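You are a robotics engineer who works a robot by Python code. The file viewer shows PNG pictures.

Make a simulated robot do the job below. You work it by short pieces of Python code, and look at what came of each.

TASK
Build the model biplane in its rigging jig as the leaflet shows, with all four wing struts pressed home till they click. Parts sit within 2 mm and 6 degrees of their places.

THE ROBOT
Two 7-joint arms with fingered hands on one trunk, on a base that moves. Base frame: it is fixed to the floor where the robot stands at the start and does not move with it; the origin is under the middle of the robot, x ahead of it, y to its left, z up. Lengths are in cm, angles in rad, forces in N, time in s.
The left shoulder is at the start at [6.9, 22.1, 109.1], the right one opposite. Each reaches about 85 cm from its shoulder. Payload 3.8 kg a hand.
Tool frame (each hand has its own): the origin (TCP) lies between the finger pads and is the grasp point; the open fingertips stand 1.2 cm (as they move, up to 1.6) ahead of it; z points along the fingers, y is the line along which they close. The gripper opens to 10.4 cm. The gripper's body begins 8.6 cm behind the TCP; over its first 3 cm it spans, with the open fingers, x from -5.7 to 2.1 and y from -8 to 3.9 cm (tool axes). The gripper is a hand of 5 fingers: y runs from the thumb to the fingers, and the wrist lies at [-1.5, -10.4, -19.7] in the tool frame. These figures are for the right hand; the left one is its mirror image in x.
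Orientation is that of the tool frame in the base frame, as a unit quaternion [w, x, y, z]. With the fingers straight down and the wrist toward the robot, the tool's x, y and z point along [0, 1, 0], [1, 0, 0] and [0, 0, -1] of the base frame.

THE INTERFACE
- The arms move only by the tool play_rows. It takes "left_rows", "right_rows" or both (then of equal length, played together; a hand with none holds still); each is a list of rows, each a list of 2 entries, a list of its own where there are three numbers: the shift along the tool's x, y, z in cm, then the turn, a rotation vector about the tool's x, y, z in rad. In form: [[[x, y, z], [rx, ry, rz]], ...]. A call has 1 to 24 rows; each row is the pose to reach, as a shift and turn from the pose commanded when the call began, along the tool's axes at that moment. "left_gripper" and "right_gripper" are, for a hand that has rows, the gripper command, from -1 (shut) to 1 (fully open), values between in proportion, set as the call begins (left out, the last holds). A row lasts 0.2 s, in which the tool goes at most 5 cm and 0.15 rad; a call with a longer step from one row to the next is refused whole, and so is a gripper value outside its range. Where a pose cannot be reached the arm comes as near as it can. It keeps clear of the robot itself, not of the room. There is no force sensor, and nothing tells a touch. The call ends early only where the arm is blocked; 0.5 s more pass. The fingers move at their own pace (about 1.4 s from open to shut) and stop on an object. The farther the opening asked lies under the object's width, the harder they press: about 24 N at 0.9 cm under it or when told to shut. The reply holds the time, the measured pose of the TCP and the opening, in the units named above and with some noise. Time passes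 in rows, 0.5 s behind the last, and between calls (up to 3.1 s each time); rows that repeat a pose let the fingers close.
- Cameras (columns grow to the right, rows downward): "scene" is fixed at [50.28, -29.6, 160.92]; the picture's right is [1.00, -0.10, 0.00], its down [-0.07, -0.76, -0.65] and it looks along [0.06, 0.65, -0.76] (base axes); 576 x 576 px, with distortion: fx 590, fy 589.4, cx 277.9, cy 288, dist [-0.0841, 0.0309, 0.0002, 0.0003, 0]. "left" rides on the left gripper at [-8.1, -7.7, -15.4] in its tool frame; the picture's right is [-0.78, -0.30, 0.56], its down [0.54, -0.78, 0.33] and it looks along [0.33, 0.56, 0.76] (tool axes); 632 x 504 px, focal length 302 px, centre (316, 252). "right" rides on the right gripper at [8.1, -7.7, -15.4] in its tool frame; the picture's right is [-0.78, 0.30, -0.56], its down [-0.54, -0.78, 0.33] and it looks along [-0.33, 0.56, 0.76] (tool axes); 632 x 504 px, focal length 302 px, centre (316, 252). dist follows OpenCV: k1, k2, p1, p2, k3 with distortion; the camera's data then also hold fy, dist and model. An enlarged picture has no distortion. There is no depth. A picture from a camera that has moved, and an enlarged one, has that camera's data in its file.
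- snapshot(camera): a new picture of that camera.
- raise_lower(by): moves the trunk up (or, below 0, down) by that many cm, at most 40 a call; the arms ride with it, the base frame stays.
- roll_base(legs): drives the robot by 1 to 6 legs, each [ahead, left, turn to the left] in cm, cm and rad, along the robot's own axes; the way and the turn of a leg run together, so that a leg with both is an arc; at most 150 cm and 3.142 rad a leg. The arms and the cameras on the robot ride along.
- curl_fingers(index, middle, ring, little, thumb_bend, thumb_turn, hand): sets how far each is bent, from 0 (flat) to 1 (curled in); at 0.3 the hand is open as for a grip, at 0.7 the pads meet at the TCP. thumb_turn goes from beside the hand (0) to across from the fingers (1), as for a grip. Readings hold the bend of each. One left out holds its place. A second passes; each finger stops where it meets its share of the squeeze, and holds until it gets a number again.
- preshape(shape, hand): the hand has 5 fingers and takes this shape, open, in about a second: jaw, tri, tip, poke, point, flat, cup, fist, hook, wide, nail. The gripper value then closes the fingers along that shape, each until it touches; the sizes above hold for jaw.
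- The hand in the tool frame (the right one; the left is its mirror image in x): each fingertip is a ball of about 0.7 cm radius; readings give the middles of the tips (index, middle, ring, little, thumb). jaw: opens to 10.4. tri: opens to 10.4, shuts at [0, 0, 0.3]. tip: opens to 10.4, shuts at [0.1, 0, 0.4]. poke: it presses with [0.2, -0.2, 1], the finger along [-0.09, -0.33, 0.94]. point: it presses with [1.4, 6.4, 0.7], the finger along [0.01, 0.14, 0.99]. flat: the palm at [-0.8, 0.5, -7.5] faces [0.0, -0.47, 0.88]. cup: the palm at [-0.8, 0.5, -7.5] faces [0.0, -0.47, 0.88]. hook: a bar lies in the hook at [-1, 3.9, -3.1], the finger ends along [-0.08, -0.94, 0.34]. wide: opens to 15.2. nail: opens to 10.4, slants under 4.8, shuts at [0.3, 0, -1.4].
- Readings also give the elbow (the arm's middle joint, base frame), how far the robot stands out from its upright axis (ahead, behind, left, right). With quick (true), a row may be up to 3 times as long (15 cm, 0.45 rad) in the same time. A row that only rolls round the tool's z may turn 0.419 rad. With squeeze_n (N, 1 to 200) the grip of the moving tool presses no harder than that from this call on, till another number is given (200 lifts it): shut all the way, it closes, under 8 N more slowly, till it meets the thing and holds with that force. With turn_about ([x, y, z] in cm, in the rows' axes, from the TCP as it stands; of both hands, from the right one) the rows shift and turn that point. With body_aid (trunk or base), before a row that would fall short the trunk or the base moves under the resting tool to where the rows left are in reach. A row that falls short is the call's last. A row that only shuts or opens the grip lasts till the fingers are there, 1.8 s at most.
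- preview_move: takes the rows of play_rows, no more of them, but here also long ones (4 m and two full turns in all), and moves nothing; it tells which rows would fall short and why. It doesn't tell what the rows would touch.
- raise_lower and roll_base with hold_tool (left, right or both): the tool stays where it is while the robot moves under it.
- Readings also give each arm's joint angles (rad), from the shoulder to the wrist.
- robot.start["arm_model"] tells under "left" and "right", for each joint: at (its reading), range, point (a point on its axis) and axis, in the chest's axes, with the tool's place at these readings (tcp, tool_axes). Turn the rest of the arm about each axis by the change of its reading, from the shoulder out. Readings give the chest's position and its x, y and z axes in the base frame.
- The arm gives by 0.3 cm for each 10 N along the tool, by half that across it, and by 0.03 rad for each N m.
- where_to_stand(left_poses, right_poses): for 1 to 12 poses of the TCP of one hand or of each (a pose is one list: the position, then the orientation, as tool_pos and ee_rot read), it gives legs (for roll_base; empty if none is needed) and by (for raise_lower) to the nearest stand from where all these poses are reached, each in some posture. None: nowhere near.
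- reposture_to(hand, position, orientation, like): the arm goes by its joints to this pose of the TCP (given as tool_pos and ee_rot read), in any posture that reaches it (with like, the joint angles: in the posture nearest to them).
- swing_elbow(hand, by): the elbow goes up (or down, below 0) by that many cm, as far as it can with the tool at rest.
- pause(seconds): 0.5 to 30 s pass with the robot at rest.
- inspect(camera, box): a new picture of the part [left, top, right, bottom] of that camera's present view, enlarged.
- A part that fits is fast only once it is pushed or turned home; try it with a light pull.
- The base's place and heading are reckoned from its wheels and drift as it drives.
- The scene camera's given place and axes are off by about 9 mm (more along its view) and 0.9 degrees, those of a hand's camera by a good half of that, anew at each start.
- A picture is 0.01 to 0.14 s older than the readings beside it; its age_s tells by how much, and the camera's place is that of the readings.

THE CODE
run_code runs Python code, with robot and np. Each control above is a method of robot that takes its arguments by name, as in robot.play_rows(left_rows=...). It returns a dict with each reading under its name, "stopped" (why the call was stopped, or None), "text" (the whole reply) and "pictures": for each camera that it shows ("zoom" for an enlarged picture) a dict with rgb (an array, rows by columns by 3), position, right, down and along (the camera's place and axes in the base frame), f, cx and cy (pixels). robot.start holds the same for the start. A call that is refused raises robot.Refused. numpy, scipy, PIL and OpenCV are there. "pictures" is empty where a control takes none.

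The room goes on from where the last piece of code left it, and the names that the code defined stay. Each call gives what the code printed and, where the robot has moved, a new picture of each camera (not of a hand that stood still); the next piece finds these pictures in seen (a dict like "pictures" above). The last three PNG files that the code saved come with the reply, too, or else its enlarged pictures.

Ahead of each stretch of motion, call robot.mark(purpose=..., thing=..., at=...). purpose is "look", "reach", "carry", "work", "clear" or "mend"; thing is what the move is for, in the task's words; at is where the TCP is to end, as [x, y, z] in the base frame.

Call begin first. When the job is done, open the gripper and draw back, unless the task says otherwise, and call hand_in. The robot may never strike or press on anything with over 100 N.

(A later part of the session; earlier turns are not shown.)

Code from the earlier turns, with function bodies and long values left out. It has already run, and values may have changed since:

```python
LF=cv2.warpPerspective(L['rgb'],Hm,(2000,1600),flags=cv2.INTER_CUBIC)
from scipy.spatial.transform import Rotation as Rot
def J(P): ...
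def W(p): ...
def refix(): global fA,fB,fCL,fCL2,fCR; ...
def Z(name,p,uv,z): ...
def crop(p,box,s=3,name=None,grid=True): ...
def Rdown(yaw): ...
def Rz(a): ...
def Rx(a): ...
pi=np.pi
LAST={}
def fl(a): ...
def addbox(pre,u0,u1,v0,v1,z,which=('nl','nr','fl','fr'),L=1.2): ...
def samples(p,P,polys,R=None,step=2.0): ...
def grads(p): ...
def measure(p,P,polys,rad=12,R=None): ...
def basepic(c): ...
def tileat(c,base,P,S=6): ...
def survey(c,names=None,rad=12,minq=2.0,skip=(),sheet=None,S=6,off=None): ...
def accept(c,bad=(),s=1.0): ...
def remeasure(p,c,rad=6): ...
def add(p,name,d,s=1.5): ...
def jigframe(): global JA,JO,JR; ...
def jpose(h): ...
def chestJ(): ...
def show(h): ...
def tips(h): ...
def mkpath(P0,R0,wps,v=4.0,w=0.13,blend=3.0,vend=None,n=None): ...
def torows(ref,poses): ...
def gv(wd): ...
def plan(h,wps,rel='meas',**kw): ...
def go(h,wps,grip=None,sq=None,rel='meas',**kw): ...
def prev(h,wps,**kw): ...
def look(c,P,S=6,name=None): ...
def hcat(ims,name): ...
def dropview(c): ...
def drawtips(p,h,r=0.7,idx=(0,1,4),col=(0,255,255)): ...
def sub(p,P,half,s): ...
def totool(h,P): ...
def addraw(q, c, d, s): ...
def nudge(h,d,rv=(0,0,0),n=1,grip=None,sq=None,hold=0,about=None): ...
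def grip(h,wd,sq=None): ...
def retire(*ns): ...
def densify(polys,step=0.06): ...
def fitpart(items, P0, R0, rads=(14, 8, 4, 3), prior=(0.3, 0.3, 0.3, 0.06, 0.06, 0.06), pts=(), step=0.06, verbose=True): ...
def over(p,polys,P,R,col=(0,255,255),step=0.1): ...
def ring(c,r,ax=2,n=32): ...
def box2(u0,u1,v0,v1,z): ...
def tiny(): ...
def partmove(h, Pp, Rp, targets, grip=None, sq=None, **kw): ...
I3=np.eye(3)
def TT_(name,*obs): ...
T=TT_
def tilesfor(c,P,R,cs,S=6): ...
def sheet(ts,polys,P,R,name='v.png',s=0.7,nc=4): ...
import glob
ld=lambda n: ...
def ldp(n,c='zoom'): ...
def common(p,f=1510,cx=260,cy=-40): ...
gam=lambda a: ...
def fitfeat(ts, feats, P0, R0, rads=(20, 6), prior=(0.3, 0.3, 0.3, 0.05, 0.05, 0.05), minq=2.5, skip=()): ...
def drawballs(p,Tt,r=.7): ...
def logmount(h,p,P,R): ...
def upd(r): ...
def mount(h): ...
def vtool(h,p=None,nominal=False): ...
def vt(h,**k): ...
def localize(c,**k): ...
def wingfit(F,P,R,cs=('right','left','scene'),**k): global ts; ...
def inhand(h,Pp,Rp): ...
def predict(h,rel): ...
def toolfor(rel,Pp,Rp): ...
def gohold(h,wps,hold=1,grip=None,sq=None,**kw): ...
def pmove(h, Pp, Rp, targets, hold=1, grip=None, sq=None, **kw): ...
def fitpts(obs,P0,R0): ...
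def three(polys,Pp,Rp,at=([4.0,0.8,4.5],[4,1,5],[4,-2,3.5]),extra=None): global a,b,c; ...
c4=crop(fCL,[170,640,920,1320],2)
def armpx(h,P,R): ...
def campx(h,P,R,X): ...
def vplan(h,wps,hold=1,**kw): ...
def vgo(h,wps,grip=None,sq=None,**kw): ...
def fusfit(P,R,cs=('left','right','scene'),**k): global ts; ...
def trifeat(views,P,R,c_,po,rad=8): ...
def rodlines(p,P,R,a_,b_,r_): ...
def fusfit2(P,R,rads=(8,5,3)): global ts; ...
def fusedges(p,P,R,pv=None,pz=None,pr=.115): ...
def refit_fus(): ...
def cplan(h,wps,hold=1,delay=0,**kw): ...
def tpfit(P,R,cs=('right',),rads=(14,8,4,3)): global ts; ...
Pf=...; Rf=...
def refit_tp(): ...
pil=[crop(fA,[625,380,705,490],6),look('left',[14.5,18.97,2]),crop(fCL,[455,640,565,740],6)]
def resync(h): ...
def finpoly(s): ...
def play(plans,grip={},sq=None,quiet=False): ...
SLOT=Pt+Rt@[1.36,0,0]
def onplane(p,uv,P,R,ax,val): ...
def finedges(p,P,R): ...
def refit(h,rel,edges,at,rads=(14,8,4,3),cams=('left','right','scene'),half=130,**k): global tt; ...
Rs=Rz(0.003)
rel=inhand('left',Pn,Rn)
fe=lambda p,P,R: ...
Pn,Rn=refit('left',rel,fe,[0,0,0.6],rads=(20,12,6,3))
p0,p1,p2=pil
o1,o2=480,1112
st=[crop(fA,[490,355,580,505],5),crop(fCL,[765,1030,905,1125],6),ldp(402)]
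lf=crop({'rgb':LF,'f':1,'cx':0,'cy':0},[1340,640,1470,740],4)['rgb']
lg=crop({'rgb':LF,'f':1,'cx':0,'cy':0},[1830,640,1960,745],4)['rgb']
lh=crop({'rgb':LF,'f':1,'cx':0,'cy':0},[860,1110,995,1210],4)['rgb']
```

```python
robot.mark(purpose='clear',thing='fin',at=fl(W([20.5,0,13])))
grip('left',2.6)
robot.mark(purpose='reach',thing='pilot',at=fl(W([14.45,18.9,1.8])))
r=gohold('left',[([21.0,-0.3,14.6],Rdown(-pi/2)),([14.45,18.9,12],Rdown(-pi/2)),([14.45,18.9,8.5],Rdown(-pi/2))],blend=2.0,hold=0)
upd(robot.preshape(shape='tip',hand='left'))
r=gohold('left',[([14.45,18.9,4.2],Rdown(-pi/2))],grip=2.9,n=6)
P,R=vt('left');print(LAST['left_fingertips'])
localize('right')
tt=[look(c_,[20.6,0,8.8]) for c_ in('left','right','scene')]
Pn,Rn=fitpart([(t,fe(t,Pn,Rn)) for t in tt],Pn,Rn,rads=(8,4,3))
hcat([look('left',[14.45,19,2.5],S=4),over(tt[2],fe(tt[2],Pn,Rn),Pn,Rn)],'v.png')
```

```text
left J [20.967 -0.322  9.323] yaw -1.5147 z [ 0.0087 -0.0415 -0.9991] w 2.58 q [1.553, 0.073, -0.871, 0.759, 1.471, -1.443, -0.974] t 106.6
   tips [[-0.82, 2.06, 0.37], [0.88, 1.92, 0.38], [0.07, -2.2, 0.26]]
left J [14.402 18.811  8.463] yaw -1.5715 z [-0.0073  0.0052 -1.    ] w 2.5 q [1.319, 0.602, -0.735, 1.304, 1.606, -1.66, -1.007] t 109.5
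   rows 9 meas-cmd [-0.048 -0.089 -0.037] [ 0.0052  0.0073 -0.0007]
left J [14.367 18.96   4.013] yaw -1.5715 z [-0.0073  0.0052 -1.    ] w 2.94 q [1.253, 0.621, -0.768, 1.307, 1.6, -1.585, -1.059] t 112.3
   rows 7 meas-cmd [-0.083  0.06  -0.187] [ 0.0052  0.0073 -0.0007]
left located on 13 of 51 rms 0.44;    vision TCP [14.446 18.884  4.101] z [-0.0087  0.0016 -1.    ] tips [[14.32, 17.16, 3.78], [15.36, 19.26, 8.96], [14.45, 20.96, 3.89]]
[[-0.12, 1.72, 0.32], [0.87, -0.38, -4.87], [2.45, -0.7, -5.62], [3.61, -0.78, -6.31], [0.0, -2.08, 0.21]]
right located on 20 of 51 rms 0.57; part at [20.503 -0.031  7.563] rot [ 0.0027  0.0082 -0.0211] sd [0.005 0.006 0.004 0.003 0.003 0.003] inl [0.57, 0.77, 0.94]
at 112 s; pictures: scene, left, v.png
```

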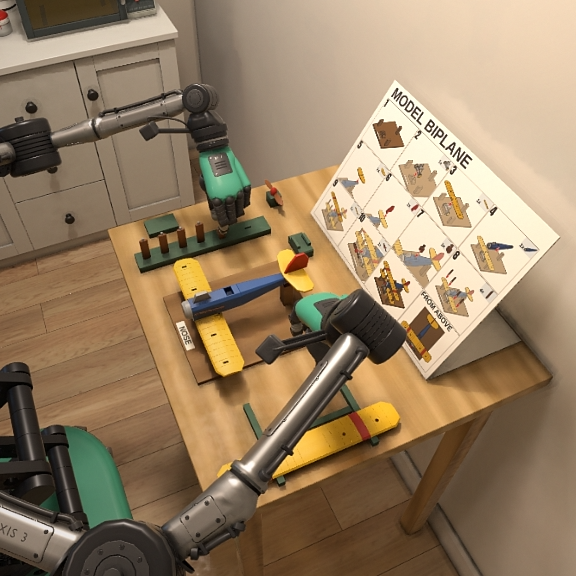

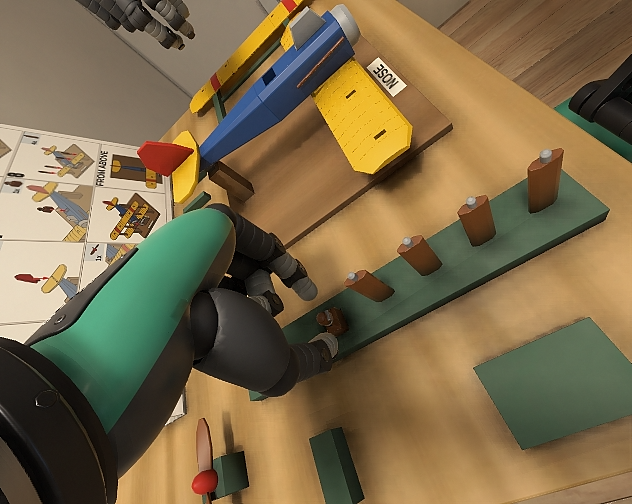

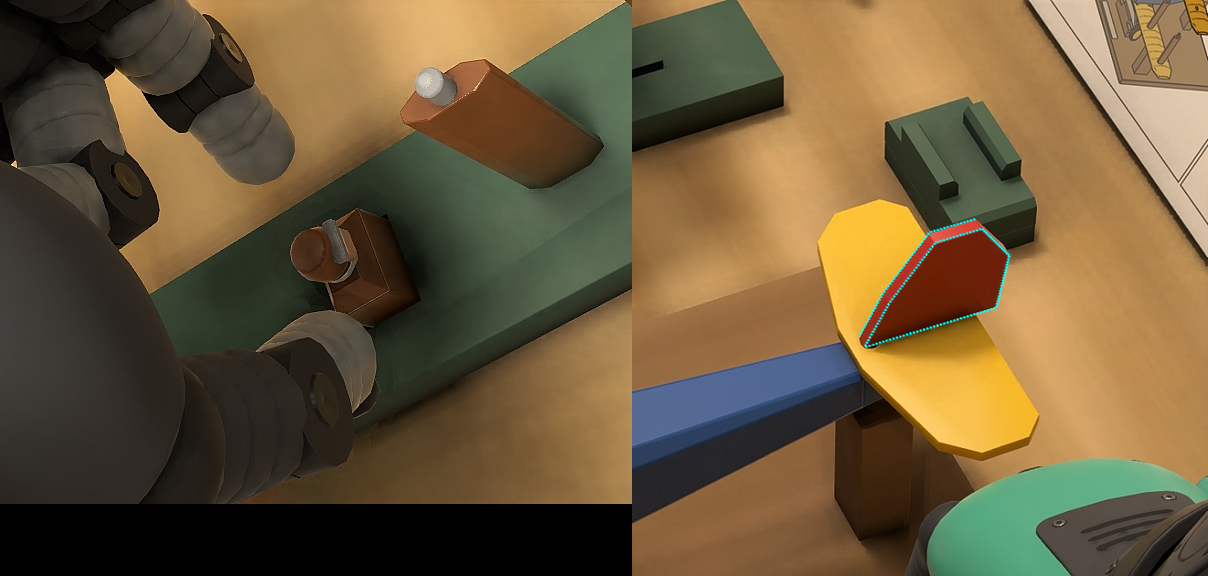

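```python
s4v=look('left',[10.45,18.97,3.2],S=5)
r=vgo('left',[([14.48,18.83,1.76],Rdown(-pi/2))],n=3)
vt('left')
hcat([s4v,look('left',[14.45,19,1.6],S=6)],'v.png')
```

```text
left J [14.502 19.02   1.743] yaw -1.5695 z [-0.002   0.0003 -1.    ] w 2.8 q [1.213, 0.62, -0.771, 1.299, 1.585, -1.546, -1.096] t 113.3
   rows 4 meas-cmd [-0.002  0.177 -0.117] [0.0019 0.0107 0.0005]
left located on 15 of 47 rms 0.82;    vision TCP [14.496 18.89   1.831] z [-0.0002 -0.002  -1.    ] tips [[14.5, 16.83, 1.46], [15.44, 19.32, 6.51], [14.52, 21.14, 1.54]]
at 113 s; pictures: scene, left, v.png
```

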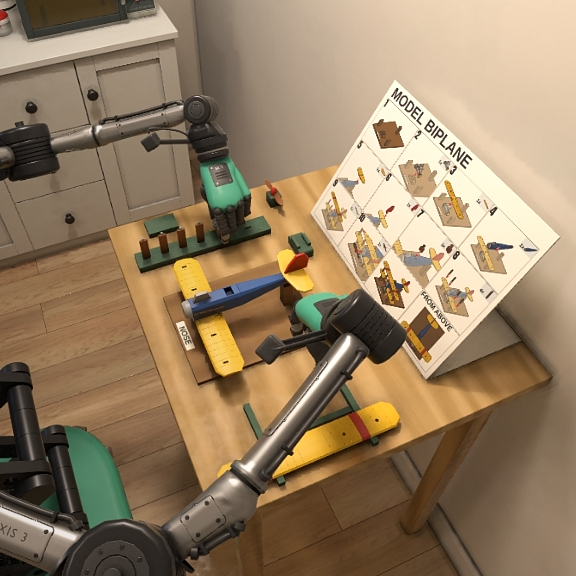

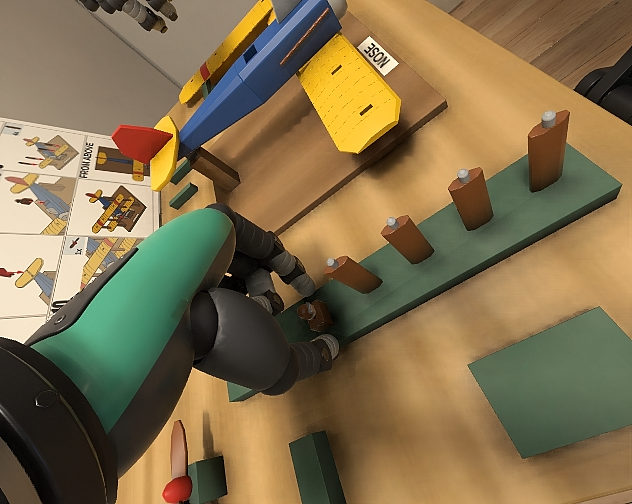

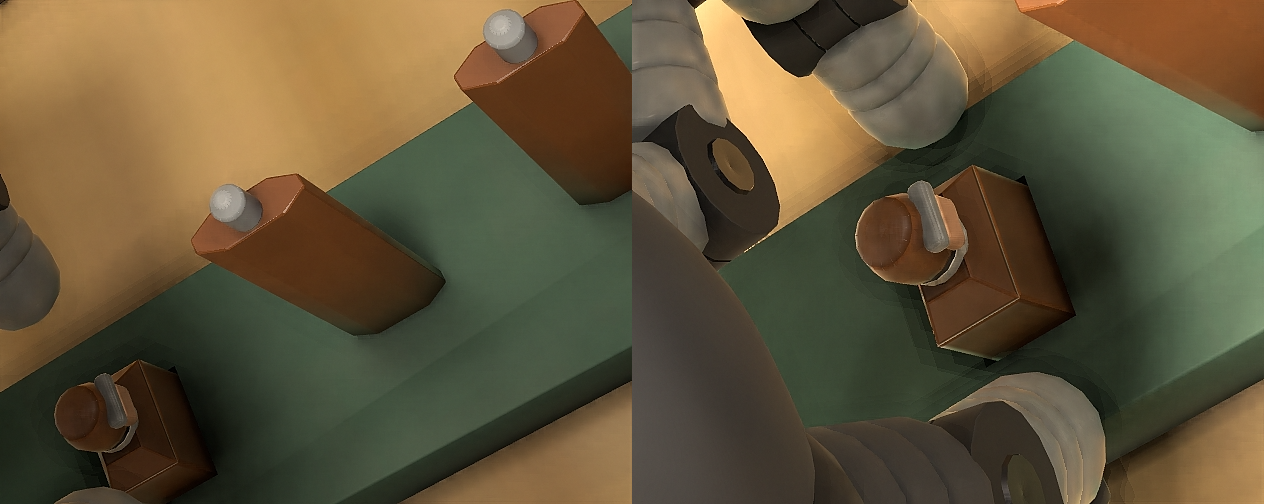

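```python
def piledges(p,P,R,H=1.45):
    C=(J(p['position'])-P)@R;su,sv=np.sign(C[0]),np.sign(C[1]);a_,b_=.54,.79
    out=[np.array([[-su*a_,sv*b_,0],[su*a_,sv*b_,0],[su*a_,-sv*b_,0]]),np.array([[su*a_,sv*b_,0],[su*.29,sv*.5,.4]])]
    out+=[np.array([[x,y,0],[x,y,-min(H,1.3)]]) for x,y in((su*a_,sv*b_),(-su*a_,sv*b_),(su*a_,-sv*b_))]
    if H>1: out.append(np.array([[-su*a_,sv*b_,-H],[su*a_,sv*b_,-H],[su*a_,-sv*b_,-H]]))
    d=C/np.linalg.norm(C);e1=np.cross(d,[0,0,1]);e1/=np.linalg.norm(e1);e2=np.cross(e1,d);t=np.linspace(0.2,pi-0.2,12)[:,None]
    out.append(np.array([0,0,1.0])+.43*(np.cos(t)*e1+np.sin(t)*e2))
    return out
Pp,Rp=np.array([14.435,19.0,1.58]),I3
tt=[look('left',Pp,S=5),fA,fCL]
Pp,Rp=fitpart([(t,piledges(t,Pp,Rp,.9)) for t in tt],Pp,Rp,rads=(8,4,3))
grip('left',0,4)
robot.mark(purpose='carry',thing='pilot',at=fl(W([9.25,-0.1,8.5])))
rel=inhand('left',Pp,Rp)
nudge('left',[0,0,1.6],n=2)
Pp,Rp=refit('left',rel,piledges,[0,0,0],cams=('left','right'),rads=(16,10,5,3));print(LAST['left_fingertips'][::4],rel[0],inhand('left',Pp,Rp)[0])
```

```text
part at [14.414 19.001  1.606] rot [-0.015   0.0102 -0.0121] sd [0.005 0.006 0.011 0.009 0.01  0.007] inl [0.76, 0.87, 0.73]
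left J [14.506 18.903  1.853] yaw -1.5695 z [ 0.  0. -1.] w 1.88 q [1.213, 0.621, -0.771, 1.3, 1.585, -1.546, -1.094] t 114.4
   tips [[-0.06, 1.5, 0.21], [0.86, -0.36, -5.04], [0.08, -1.26, 0.22]]
left J [14.5   18.916  3.343] yaw -1.5738 z [ 0.  0. -1.] w 1.94 q [1.236, 0.621, -0.763, 1.309, 1.59, -1.571, -1.073] t 115.3
   rows 2 meas-cmd [ 0.009  0.071 -0.116] [ 0.0016  0.0087 -0.0038]
left located on 14 of 51 rms 0.76;    vision TCP [14.515 18.812  3.406] z [ 0.0013 -0.0017 -1.    ] tips [[14.53, 17.33, 3.06], [15.27, 19.1, 8.83], [14.6, 20.07, 3.18]]
right located on 20 of 51 rms 0.51; part at [14.493 18.73   3.134] rot [ 0.0569  0.0078 -0.0624] sd [0.007 0.009 0.012 0.012 0.006 0.008] inl [0.49, 0.26]
[[0.02, 1.48, 0.35], [0.08, -1.26, 0.22]] [-0.0557 -0.0985  0.3451] [-0.0221  0.082   0.2728]
at 115 s; pictures: scene, left, v.png
```

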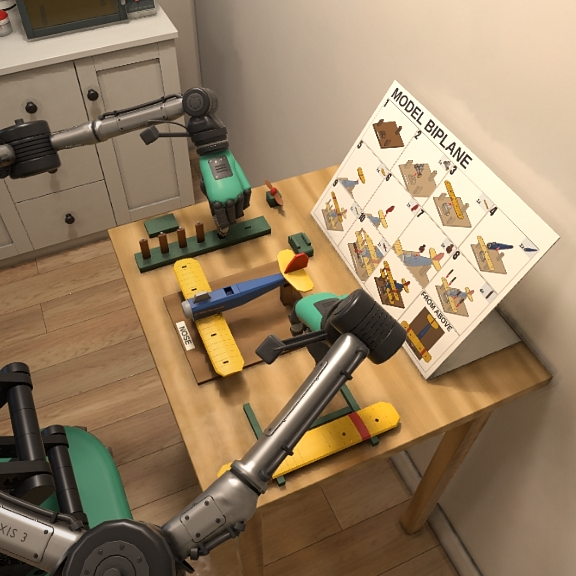

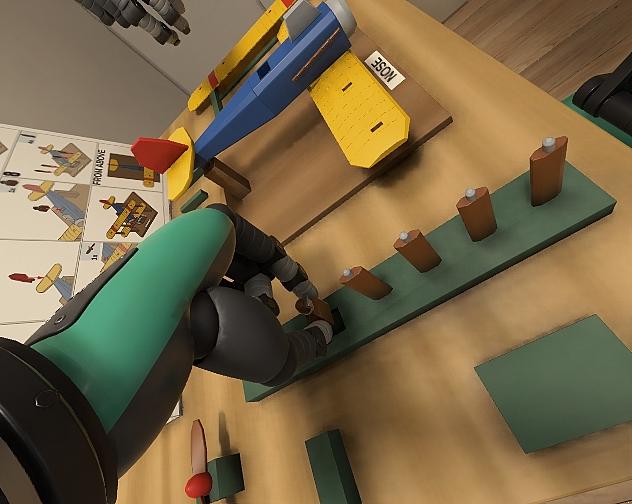

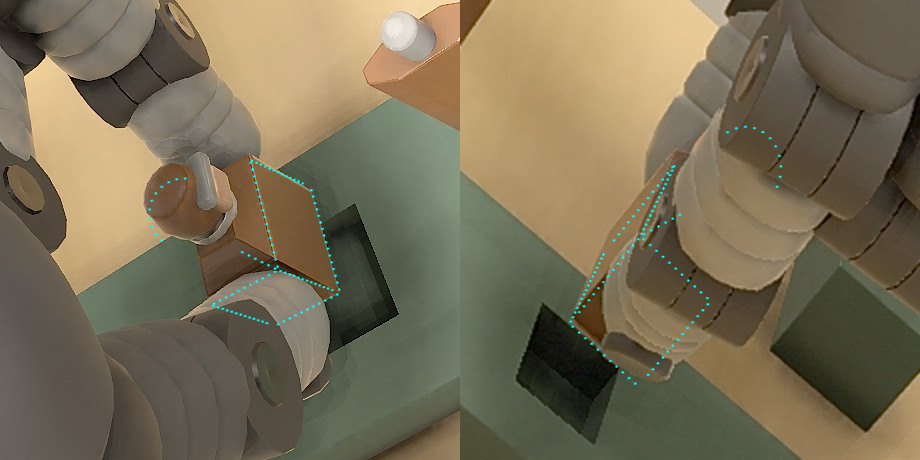

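```python
import inspect as _i
show('left'); show('right')
```

```text
left J [14.5   18.916  3.343] yaw -1.5738 z [ 0.  0. -1.] w 1.94 q [1.236, 0.621, -0.763, 1.309, 1.59, -1.571, -1.073] t 115.3
right J [ 15.075 -17.86   10.753] yaw 1.453 z [-0.0011  0.0043 -1.    ] w 4.73 q [1.597, 0.86, -1.168, 1.353, 1.929, -1.431, -0.967] t 115.3
at 115 s; pictures: none, as the robot has not moved
```

```python
vt('left');localize('right')
tl=look('left',Pp+[0,0,0],S=4);tr=look('right',Pp,S=6);tsn=look('scene',Pp,S=6)
hcat([over({**t,'rgb':gam(t['rgb'])},piledges(t,Pp,Rp),Pp,Rp) for t in (tl,tr,tsn)],'v.png')
for t in (tl,tr,tsn): print(J(t['position']).round(2))
```

```text
left located on 12 of 51 rms 0.48;    vision TCP [14.522 18.813  3.403] z [ 0.0007 -0.0017 -1.    ] tips [[14.54, 17.33, 3.06], [15.28, 19.1, 8.82], [14.6, 20.07, 3.18]]
right located on 19 of 52 rms 0.5; [ 5.84 26.63 19.15]
[  5.96 -24.6   26.4 ]
[ -8.48 -57.82  79.7 ]
at 115 s; pictures: v.png
```

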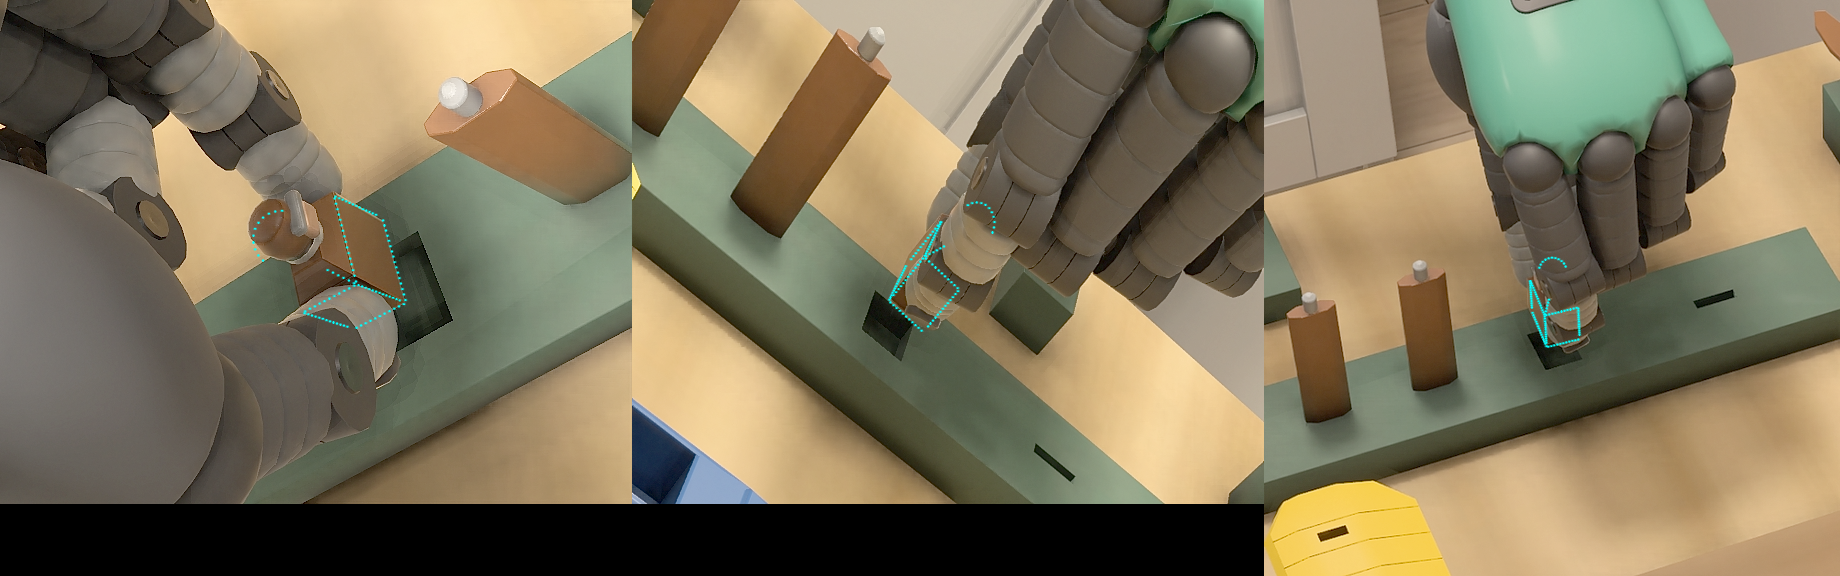

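```python
tl=look('left',Pp+[0,0,0],S=6)
a=sub({**tl,'rgb':gam(tl['rgb'])},Pp+[0,0,-.2],200,2)
b=sub({**tr,'rgb':gam(tr['rgb'])},Pp+[0,0,-.5],80,6)
c=sub({**tsn,'rgb':gam(tsn['rgb'])},Pp+[0,0,-.5],80,6)
hcat([a],'v1.png');hcat([b,c],'v2.png')
```

```text
at 115 s; pictures: v1.png, v2.png
```

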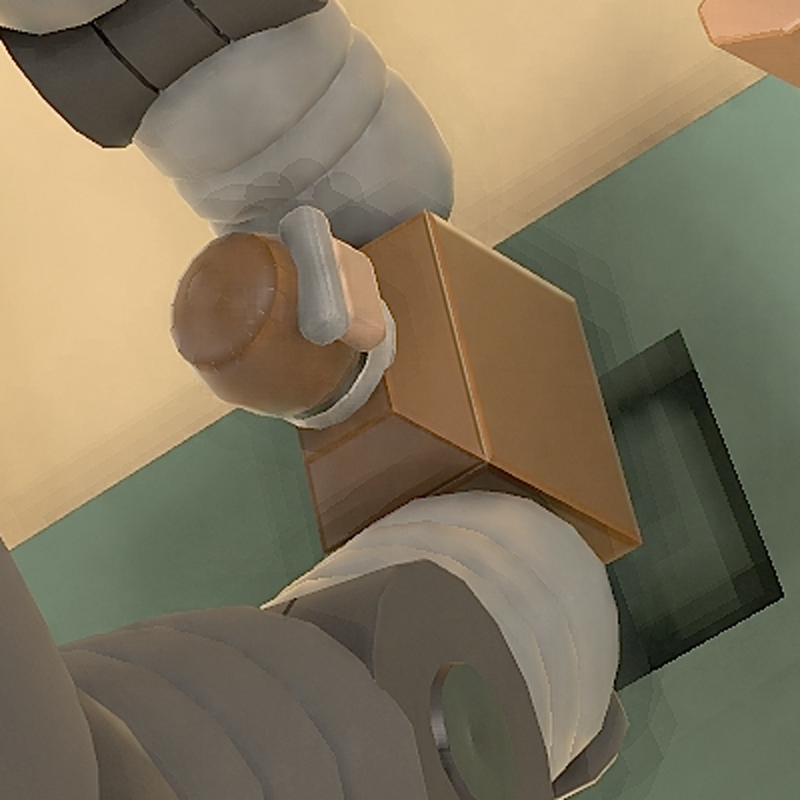

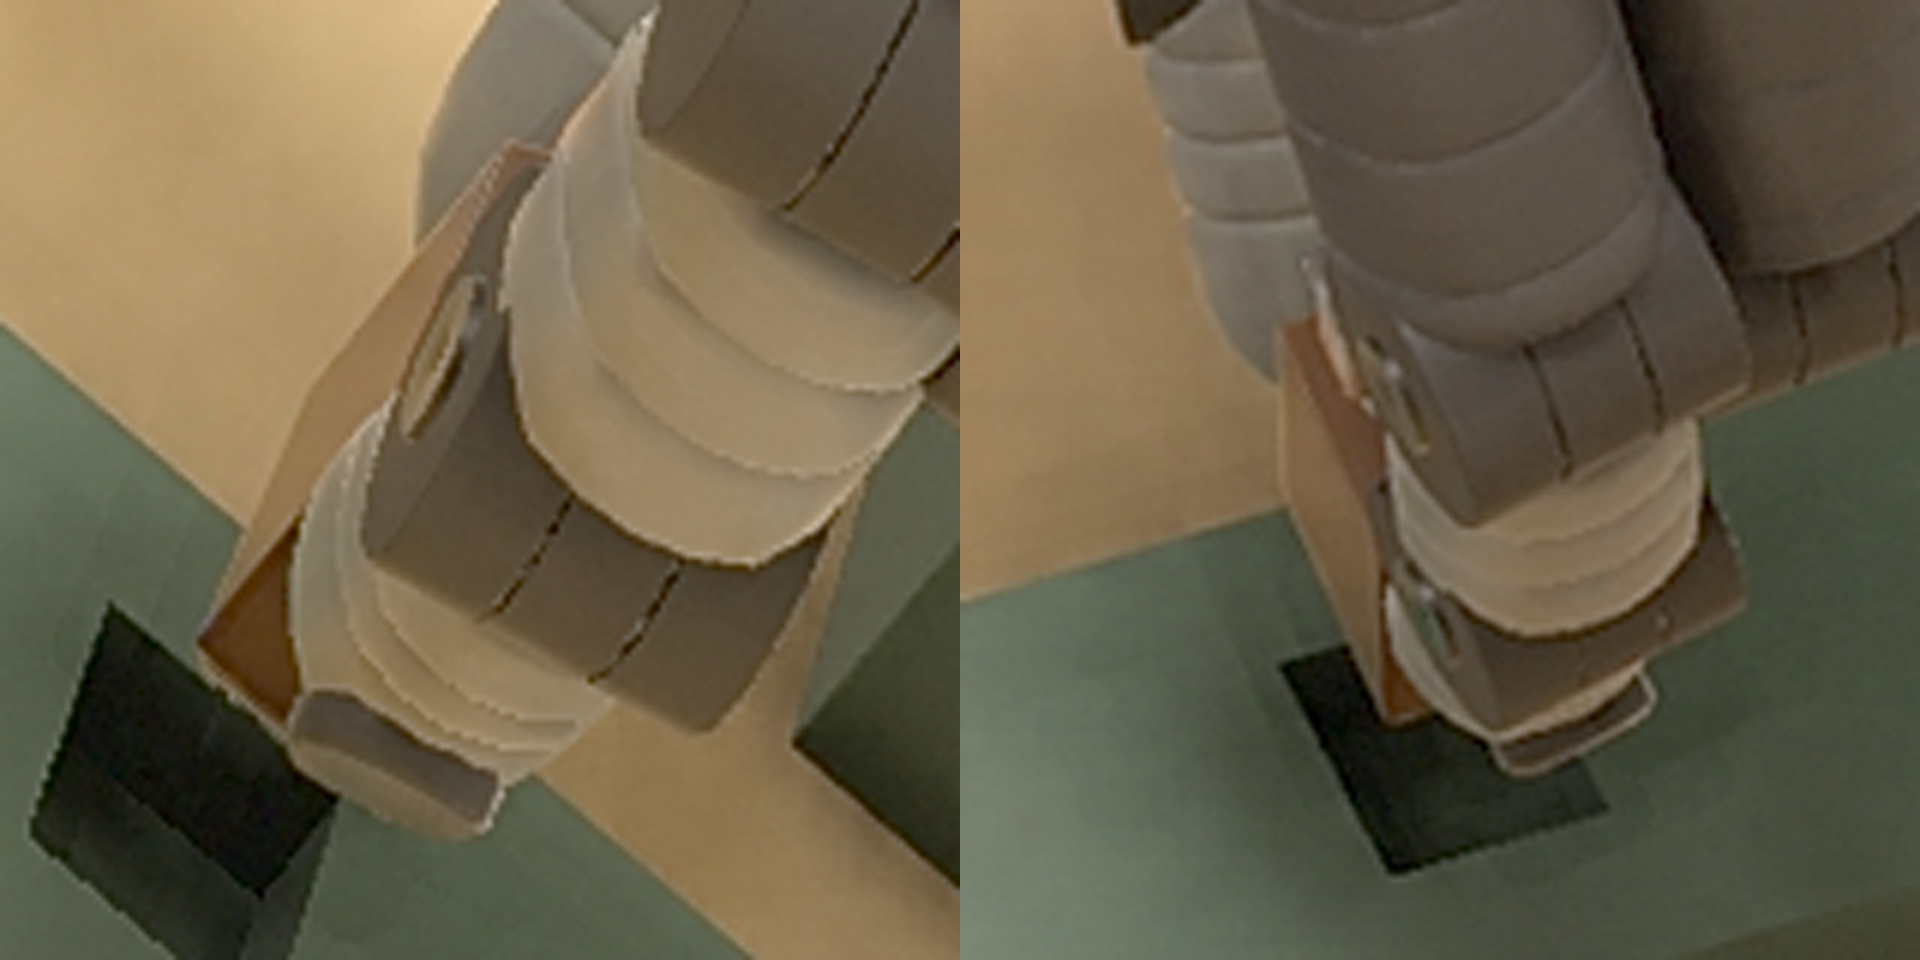

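```python
A1=T('top+',a,(487,461),b,(513,145),c,(320,326))
A2=T('bot+',a,(641,543),b,(310,388),c,(322,495))
A3=T('bot-',a,(575,299),b,(198,643),c,(428,722))
print(np.linalg.norm(A1-A2),np.linalg.norm(A3-A2))
for H in (1.3,1.4,1.45,1.5):
    obs=[(a,(-.54,.79,0),(487,461)),(a,(-.54,-.79,0),(428,211)),(a,(-.54,.79,-H),(641,543)),(a,(-.54,-.79,-H),(575,299)),(a,(.54,.79,0),(326,551)),
     (b,(-.54,.79,0),(513,145)),(b,(-.54,.79,-H),(310,388)),(b,(-.54,-.79,-H),(198,643)),(c,(-.54,.79,0),(320,326)),(c,(-.54,.79,-H),(322,495)),(c,(-.54,-.79,-H),(428,722))]
    P_,R_=fitpts(obs,Pp,Rp)
```

```text
top+ [13.91 19.48  3.36] e 0.01; bot+ [13.9  19.71  1.94] e 0.01; bot- [13.89 18.15  1.69] e 0.0; 1.439740317899523 1.582538528888275
pts fit [14.442 18.678  3.148] [-0.016  0.011  0.168] res 16.0
pts fit [14.434 18.683  3.208] [-0.016  0.003  0.164] res 4.6
pts fit [14.431 18.685  3.238] [-0.017 -0.001  0.162] res 3.3
pts fit [14.427 18.687  3.267] [-0.017 -0.005  0.162] res 8.9
at 115 s; pictures: none, as the robot has not moved
```

```python
H=1.44
obs=[(a,(-.54,.79,0),(487,461)),(a,(-.54,-.79,0),(428,211)),(a,(-.54,.79,-H),(641,543)),(a,(-.54,-.79,-H),(575,299)),(a,(.54,.79,0),(326,551)),
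     (b,(-.54,.79,0),(513,145)),(b,(-.54,.79,-H),(310,388)),(b,(-.54,-.79,-H),(198,643)),(c,(-.54,.79,0),(320,326)),(c,(-.54,.79,-H),(322,495)),(c,(-.54,-.79,-H),(428,722))]
Pp,Rp=fitpts(obs,Pp,Rp)
relp=inhand('left',Pp,Rp);print(relp[0].round(3))
CK=Pf+Rf@np.array([5.012,0,3.045]);print(CK)
Rck=Rz(-0.005)
wp=[toolfor(relp,[14.2,17.6,7.0],Rx(0.12)),toolfor(relp,[9.8,4,10.3],Rx(0.02)),toolfor(relp,CK+[0,0,H+0.6],Rck)]
print(prev('left',wp))
t1=look('right',CK,S=6);t2=look('scene',CK,S=6);hcat([t1,t2],'v.png')
```

```text
pts fit [14.431 18.685  3.232] [-0.017  0.     0.163] res 3.3
[-0.091  0.128  0.172]
[9.2077 0.0458 7.5745]
8 every row is in reach
left fingertips at the last pose, as now bent (base frame): [[50.2, 28.6, 92.4], [50.0, 31.4, 97.8], [51.5, 32.3, 98.4], [52.5, 32.8, 99.0], [49.3, 31.2, 92.0]]
None
at 115 s; pictures: scene, v.png
```

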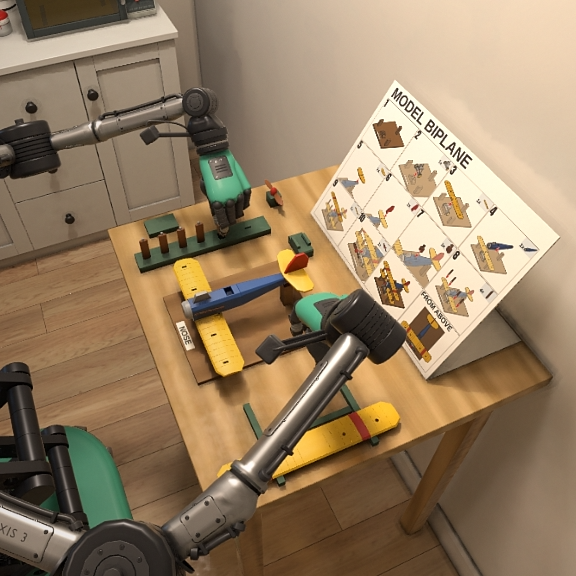

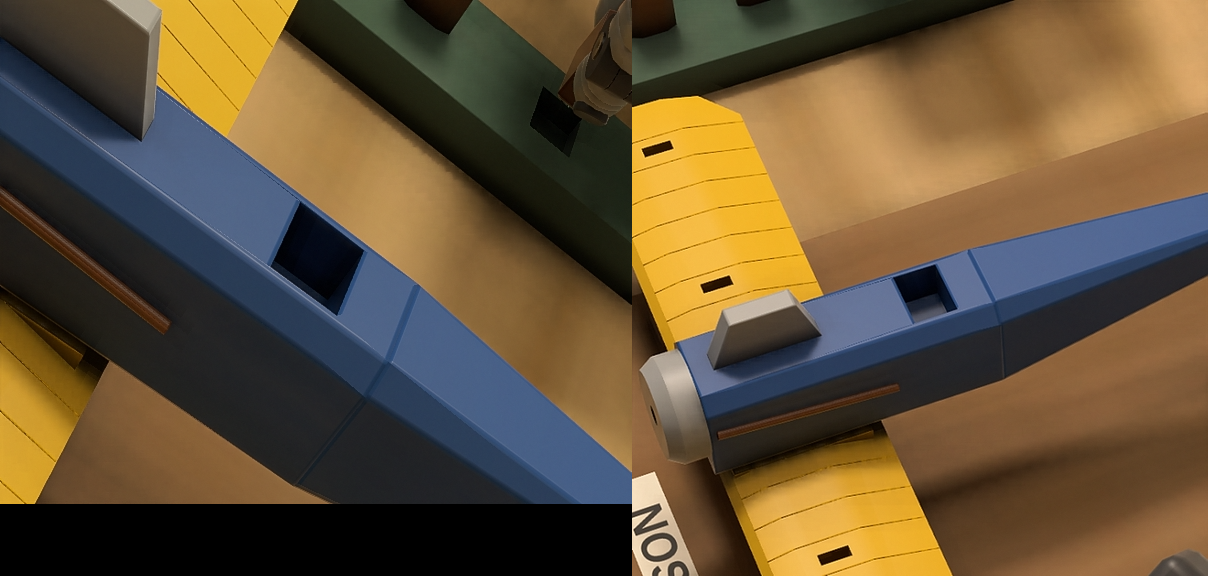

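```python
robot.mark(purpose='carry',thing='pilot',at=fl(W(toolfor(relp,CK+[0,0,H-0.5],Rck)[0])))
pmove('left',Pp,Rp,[([14.2,17.6,7.0],Rx(0.12)),([9.8,4,10.3],Rx(0.02)),(CK+[0,0,H+0.5],Rck)],v=3.4,hold=1)
vt('left');localize('right');P_,R_=predict('left',relp);print(P_,Rot.from_matrix(R_).as_rotvec())
tl=look('left',P_+[0,0,-.6],S=6);tr=look('right',P_+[0,0,-.9],S=6);tsn=look('scene',P_,S=6)
a=sub({**tl,'rgb':gam(tl['rgb'])},P_+[0,0,-.6],230,2)
b=sub({**tr,'rgb':gam(tr['rgb'])},P_+[0,0,-.9],150,3)
c=sub({**tsn,'rgb':gam(tsn['rgb'])},P_+[0,0,-.9],90,5)
hcat([over(a,piledges(a,P_,R_,H),P_,R_)],'v1.png');hcat([over(q,piledges(q,P_,R_,H),P_,R_) for q in (b,c)],'v2.png');tips('left')
```

```text
left J [9.312 0.062 9.613] yaw -1.5626 z [ 0.0053 -0.1603 -0.9871] w 1.94 q [1.248, 0.401, -0.808, 1.566, 1.529, -1.401, -0.654] t 117.5
   rows 9 meas-cmd [ 0.05  -0.157 -0.061] [ 0.0032  0.0025 -0.0036]
left located on 10 of 35 rms 0.42;    vision TCP [9.195 0.056 9.617] z [ 0.0051 -0.1604 -0.987 ] tips [[9.23, -1.46, 9.51], [9.92, 1.21, 14.92], [9.26, 1.26, 9.2]]
right located on 19 of 51 rms 0.42; [ 9.1065 -0.0995  9.4676] [ 0.0033 -0.0051 -0.0047]
at 117 s; pictures: scene, left, v1.png, v2.png
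```

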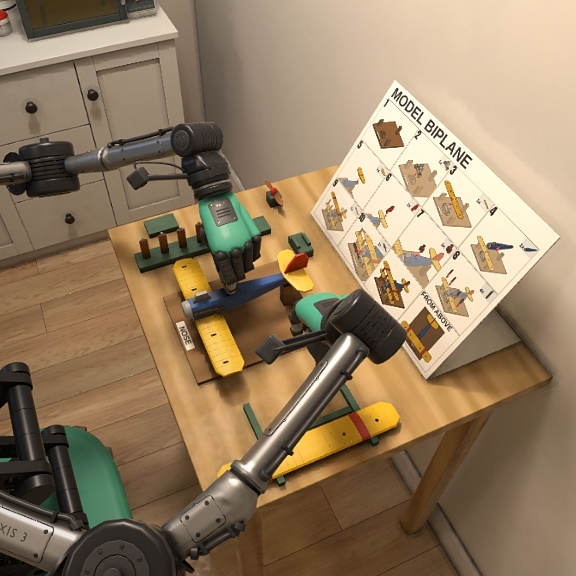

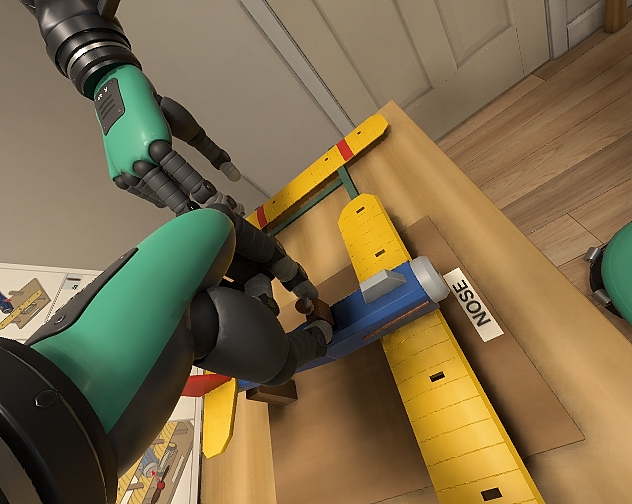

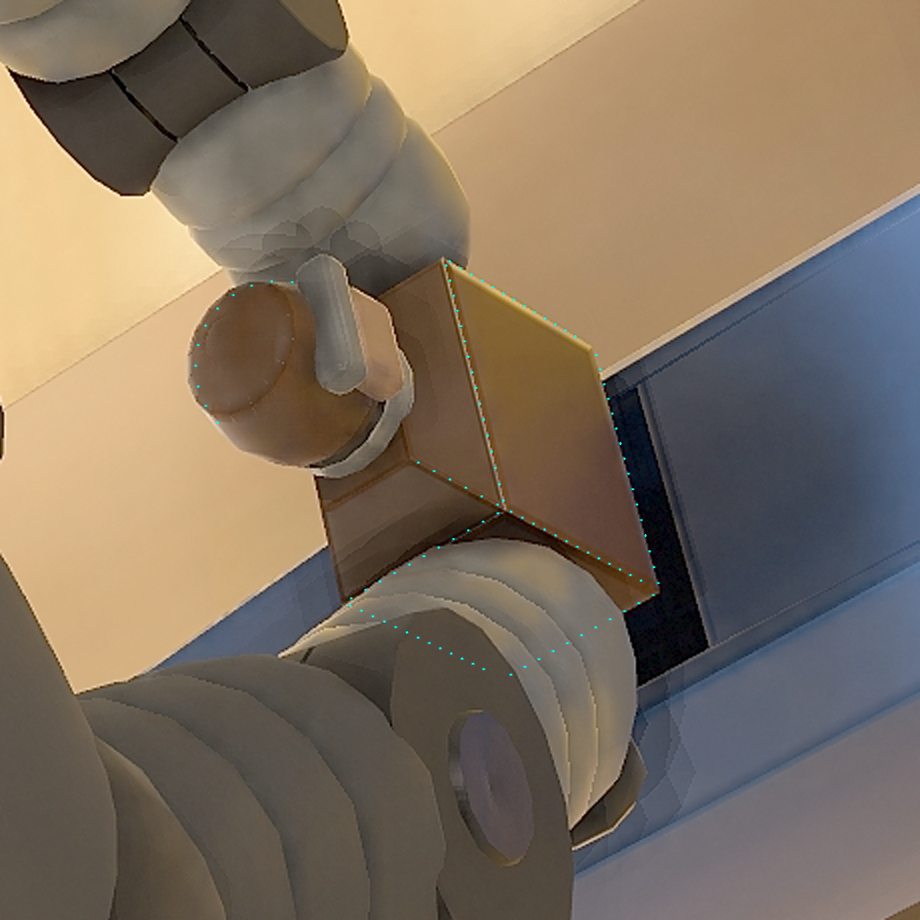

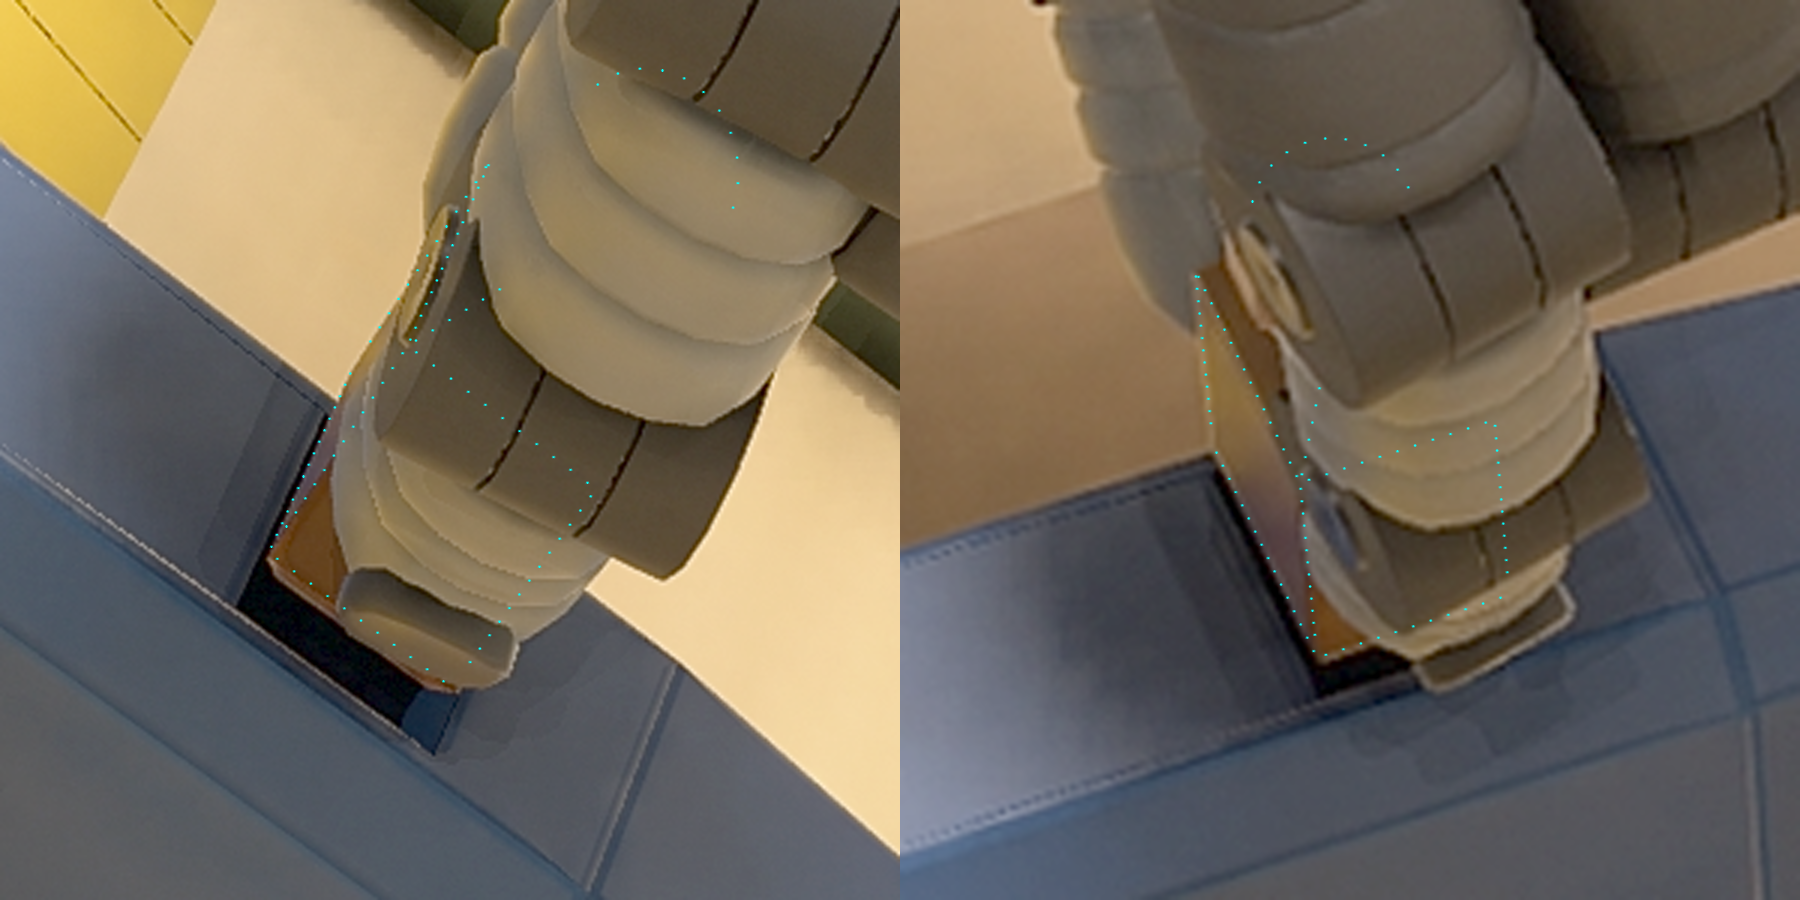

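```python
obs=[(a,(-.54,.79,0),(503,510)),(a,(-.54,-.79,0),(445,259)),(a,(-.54,.79,-H),(658,592)),(a,(-.54,-.79,-H),(593,349)),(a,(.54,.79,0),(342,601)),
     (b,(-.54,-.79,-H),(269,562)),(b,(.54,-.79,-H),(452,693)),(c,(-.54,.79,0),(295,273)),(c,(-.54,.79,-H),(311,451)),(c,(-.54,-.79,-H),(421,664))]
Pp,Rp=fitpts(obs,P_,R_)
print()
T('ck f-',a,(637,384),b,(237,608),c,(417,698));T('ck f+',a,(709,645),b,(329,412),c,(309,468));Z('r-',b,(435,756),7.575)
ck=[box2(-.61,.61,-.85,.85,0)]
hcat([over(over(q,ck,CK,Rck,col=(255,0,255),step=0.04),piledges(q,Pp,Rp,H),Pp,Rp,step=0.04) for q in (a,b)],'v.png')
```

```text
pts fit [ 9.12  -0.114  9.443] [ 0.001 -0.006  0.01 ] res 4.5

ck f- [ 8.59 -0.81  7.59] e 0.02; ck f+ [8.61 0.89 7.6 ] e 0.02; r- [ 9.8  -0.83  7.58]
at 117 s; pictures: v.png
```

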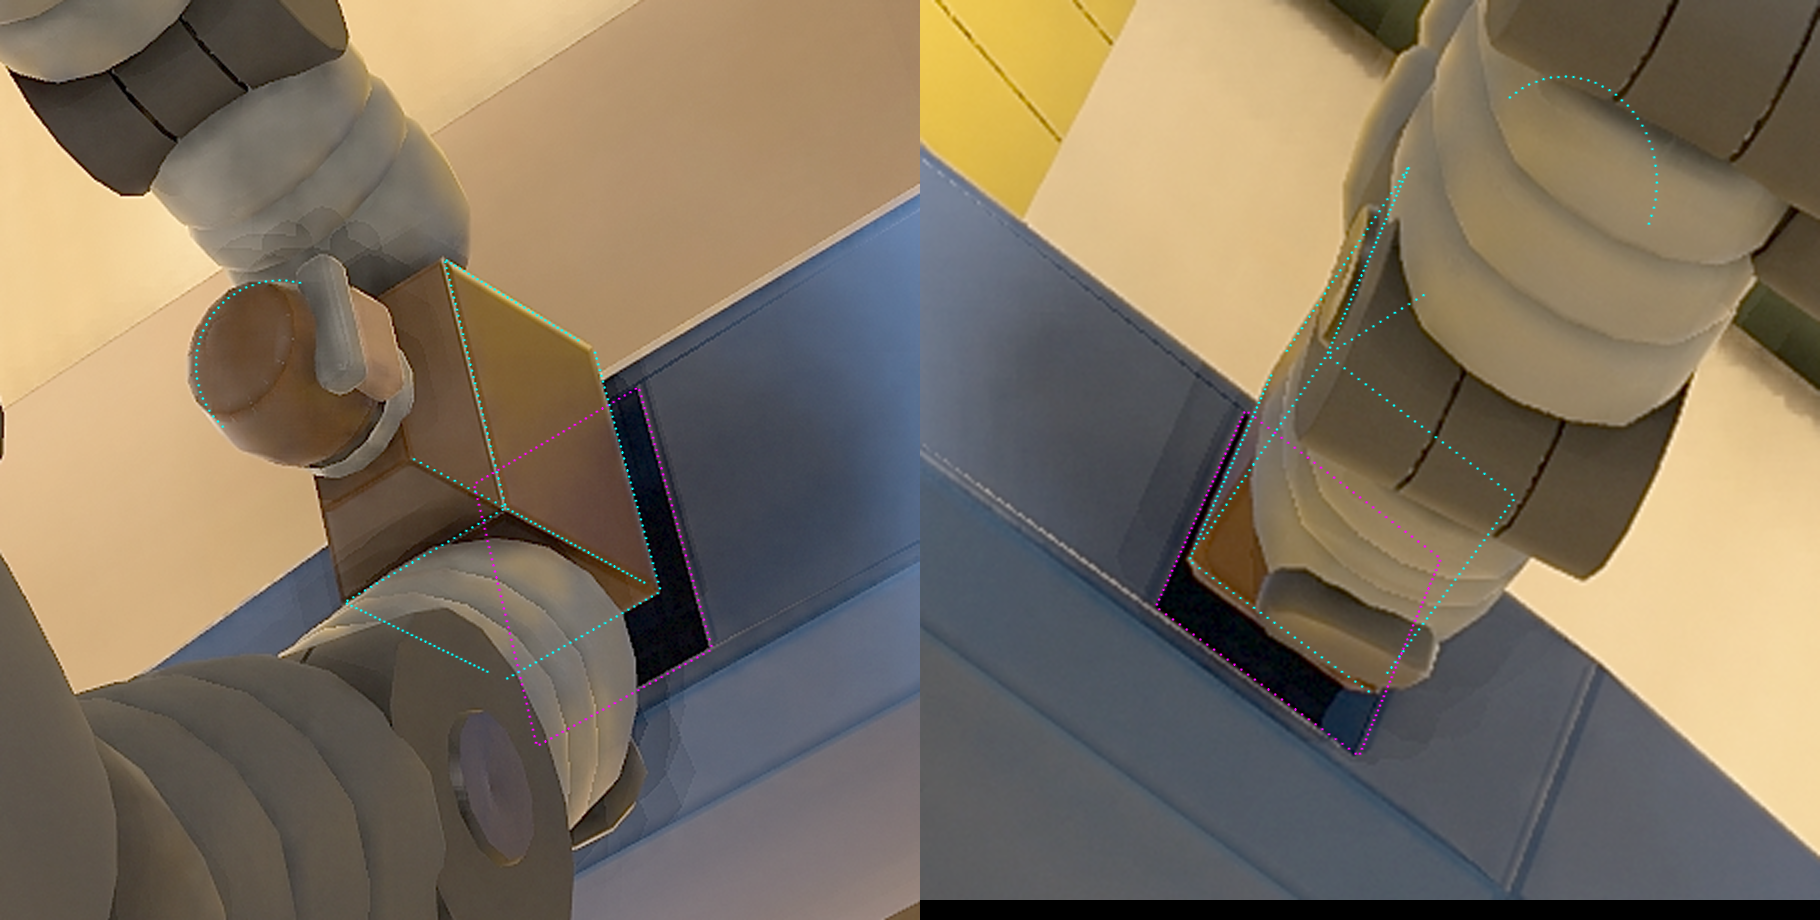

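```python
relp=inhand('left',Pp,Rp);CK=np.array([9.2,0.04,7.58])
pmove('left',Pp,Rp,[(CK+[0,0,H+0.1],Rck)],n=2,hold=1)
def pilview():
    global a,b,c,P_,R_
    vt('left');localize('right');P_,R_=predict('left',relp);print(P_.round(3),Rot.from_matrix(R_).as_rotvec().round(3),'bottom',(P_+R_@[0,0,-H]-CK).round(3))
    tl=look('left',P_+[0,0,-.6],S=6);tr=look('right',P_+[0,0,-.9],S=6);tsn=look('scene',P_,S=6)
    a=sub({**tl,'rgb':gam(tl['rgb'])},P_+[0,0,-.6],200,2)
    b=sub({**tr,'rgb':gam(tr['rgb'])},P_+[0,0,-.9],100,3)
    c=sub({**tsn,'rgb':gam(tsn['rgb'])},P_+[0,0,-.9],60,5)
    hcat([over(over(q,ck,CK,Rck,col=(255,0,255),step=0.05),piledges(q,P_,R_,H),P_,R_,step=0.05) for q in (a,b,c)],'v.png')
pilview()
```

```text
left J [9.289 0.312 9.213] yaw -1.5603 z [ 0.0019 -0.1697 -0.9855] w 1.94 q [1.237, 0.405, -0.803, 1.559, 1.534, -1.396, -0.668] t 118.1
   rows 3 meas-cmd [-0.056 -0.062 -0.136] [ 0.0032 -0.      0.0046]
left located on 10 of 35 rms 0.5;    vision TCP [9.37 0.31 9.31] z [ 0.0015 -0.1691 -0.9856] tips [[9.41, -1.21, 9.22], [10.12, 1.51, 14.6], [9.44, 1.51, 8.88]]
right located on 17 of 51 rms 0.38; [9.294 0.138 9.138] [ 0.001 -0.002  0.002] bottom [0.098 0.099 0.118]
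at 118 s; pictures: scene, left, v.png
```

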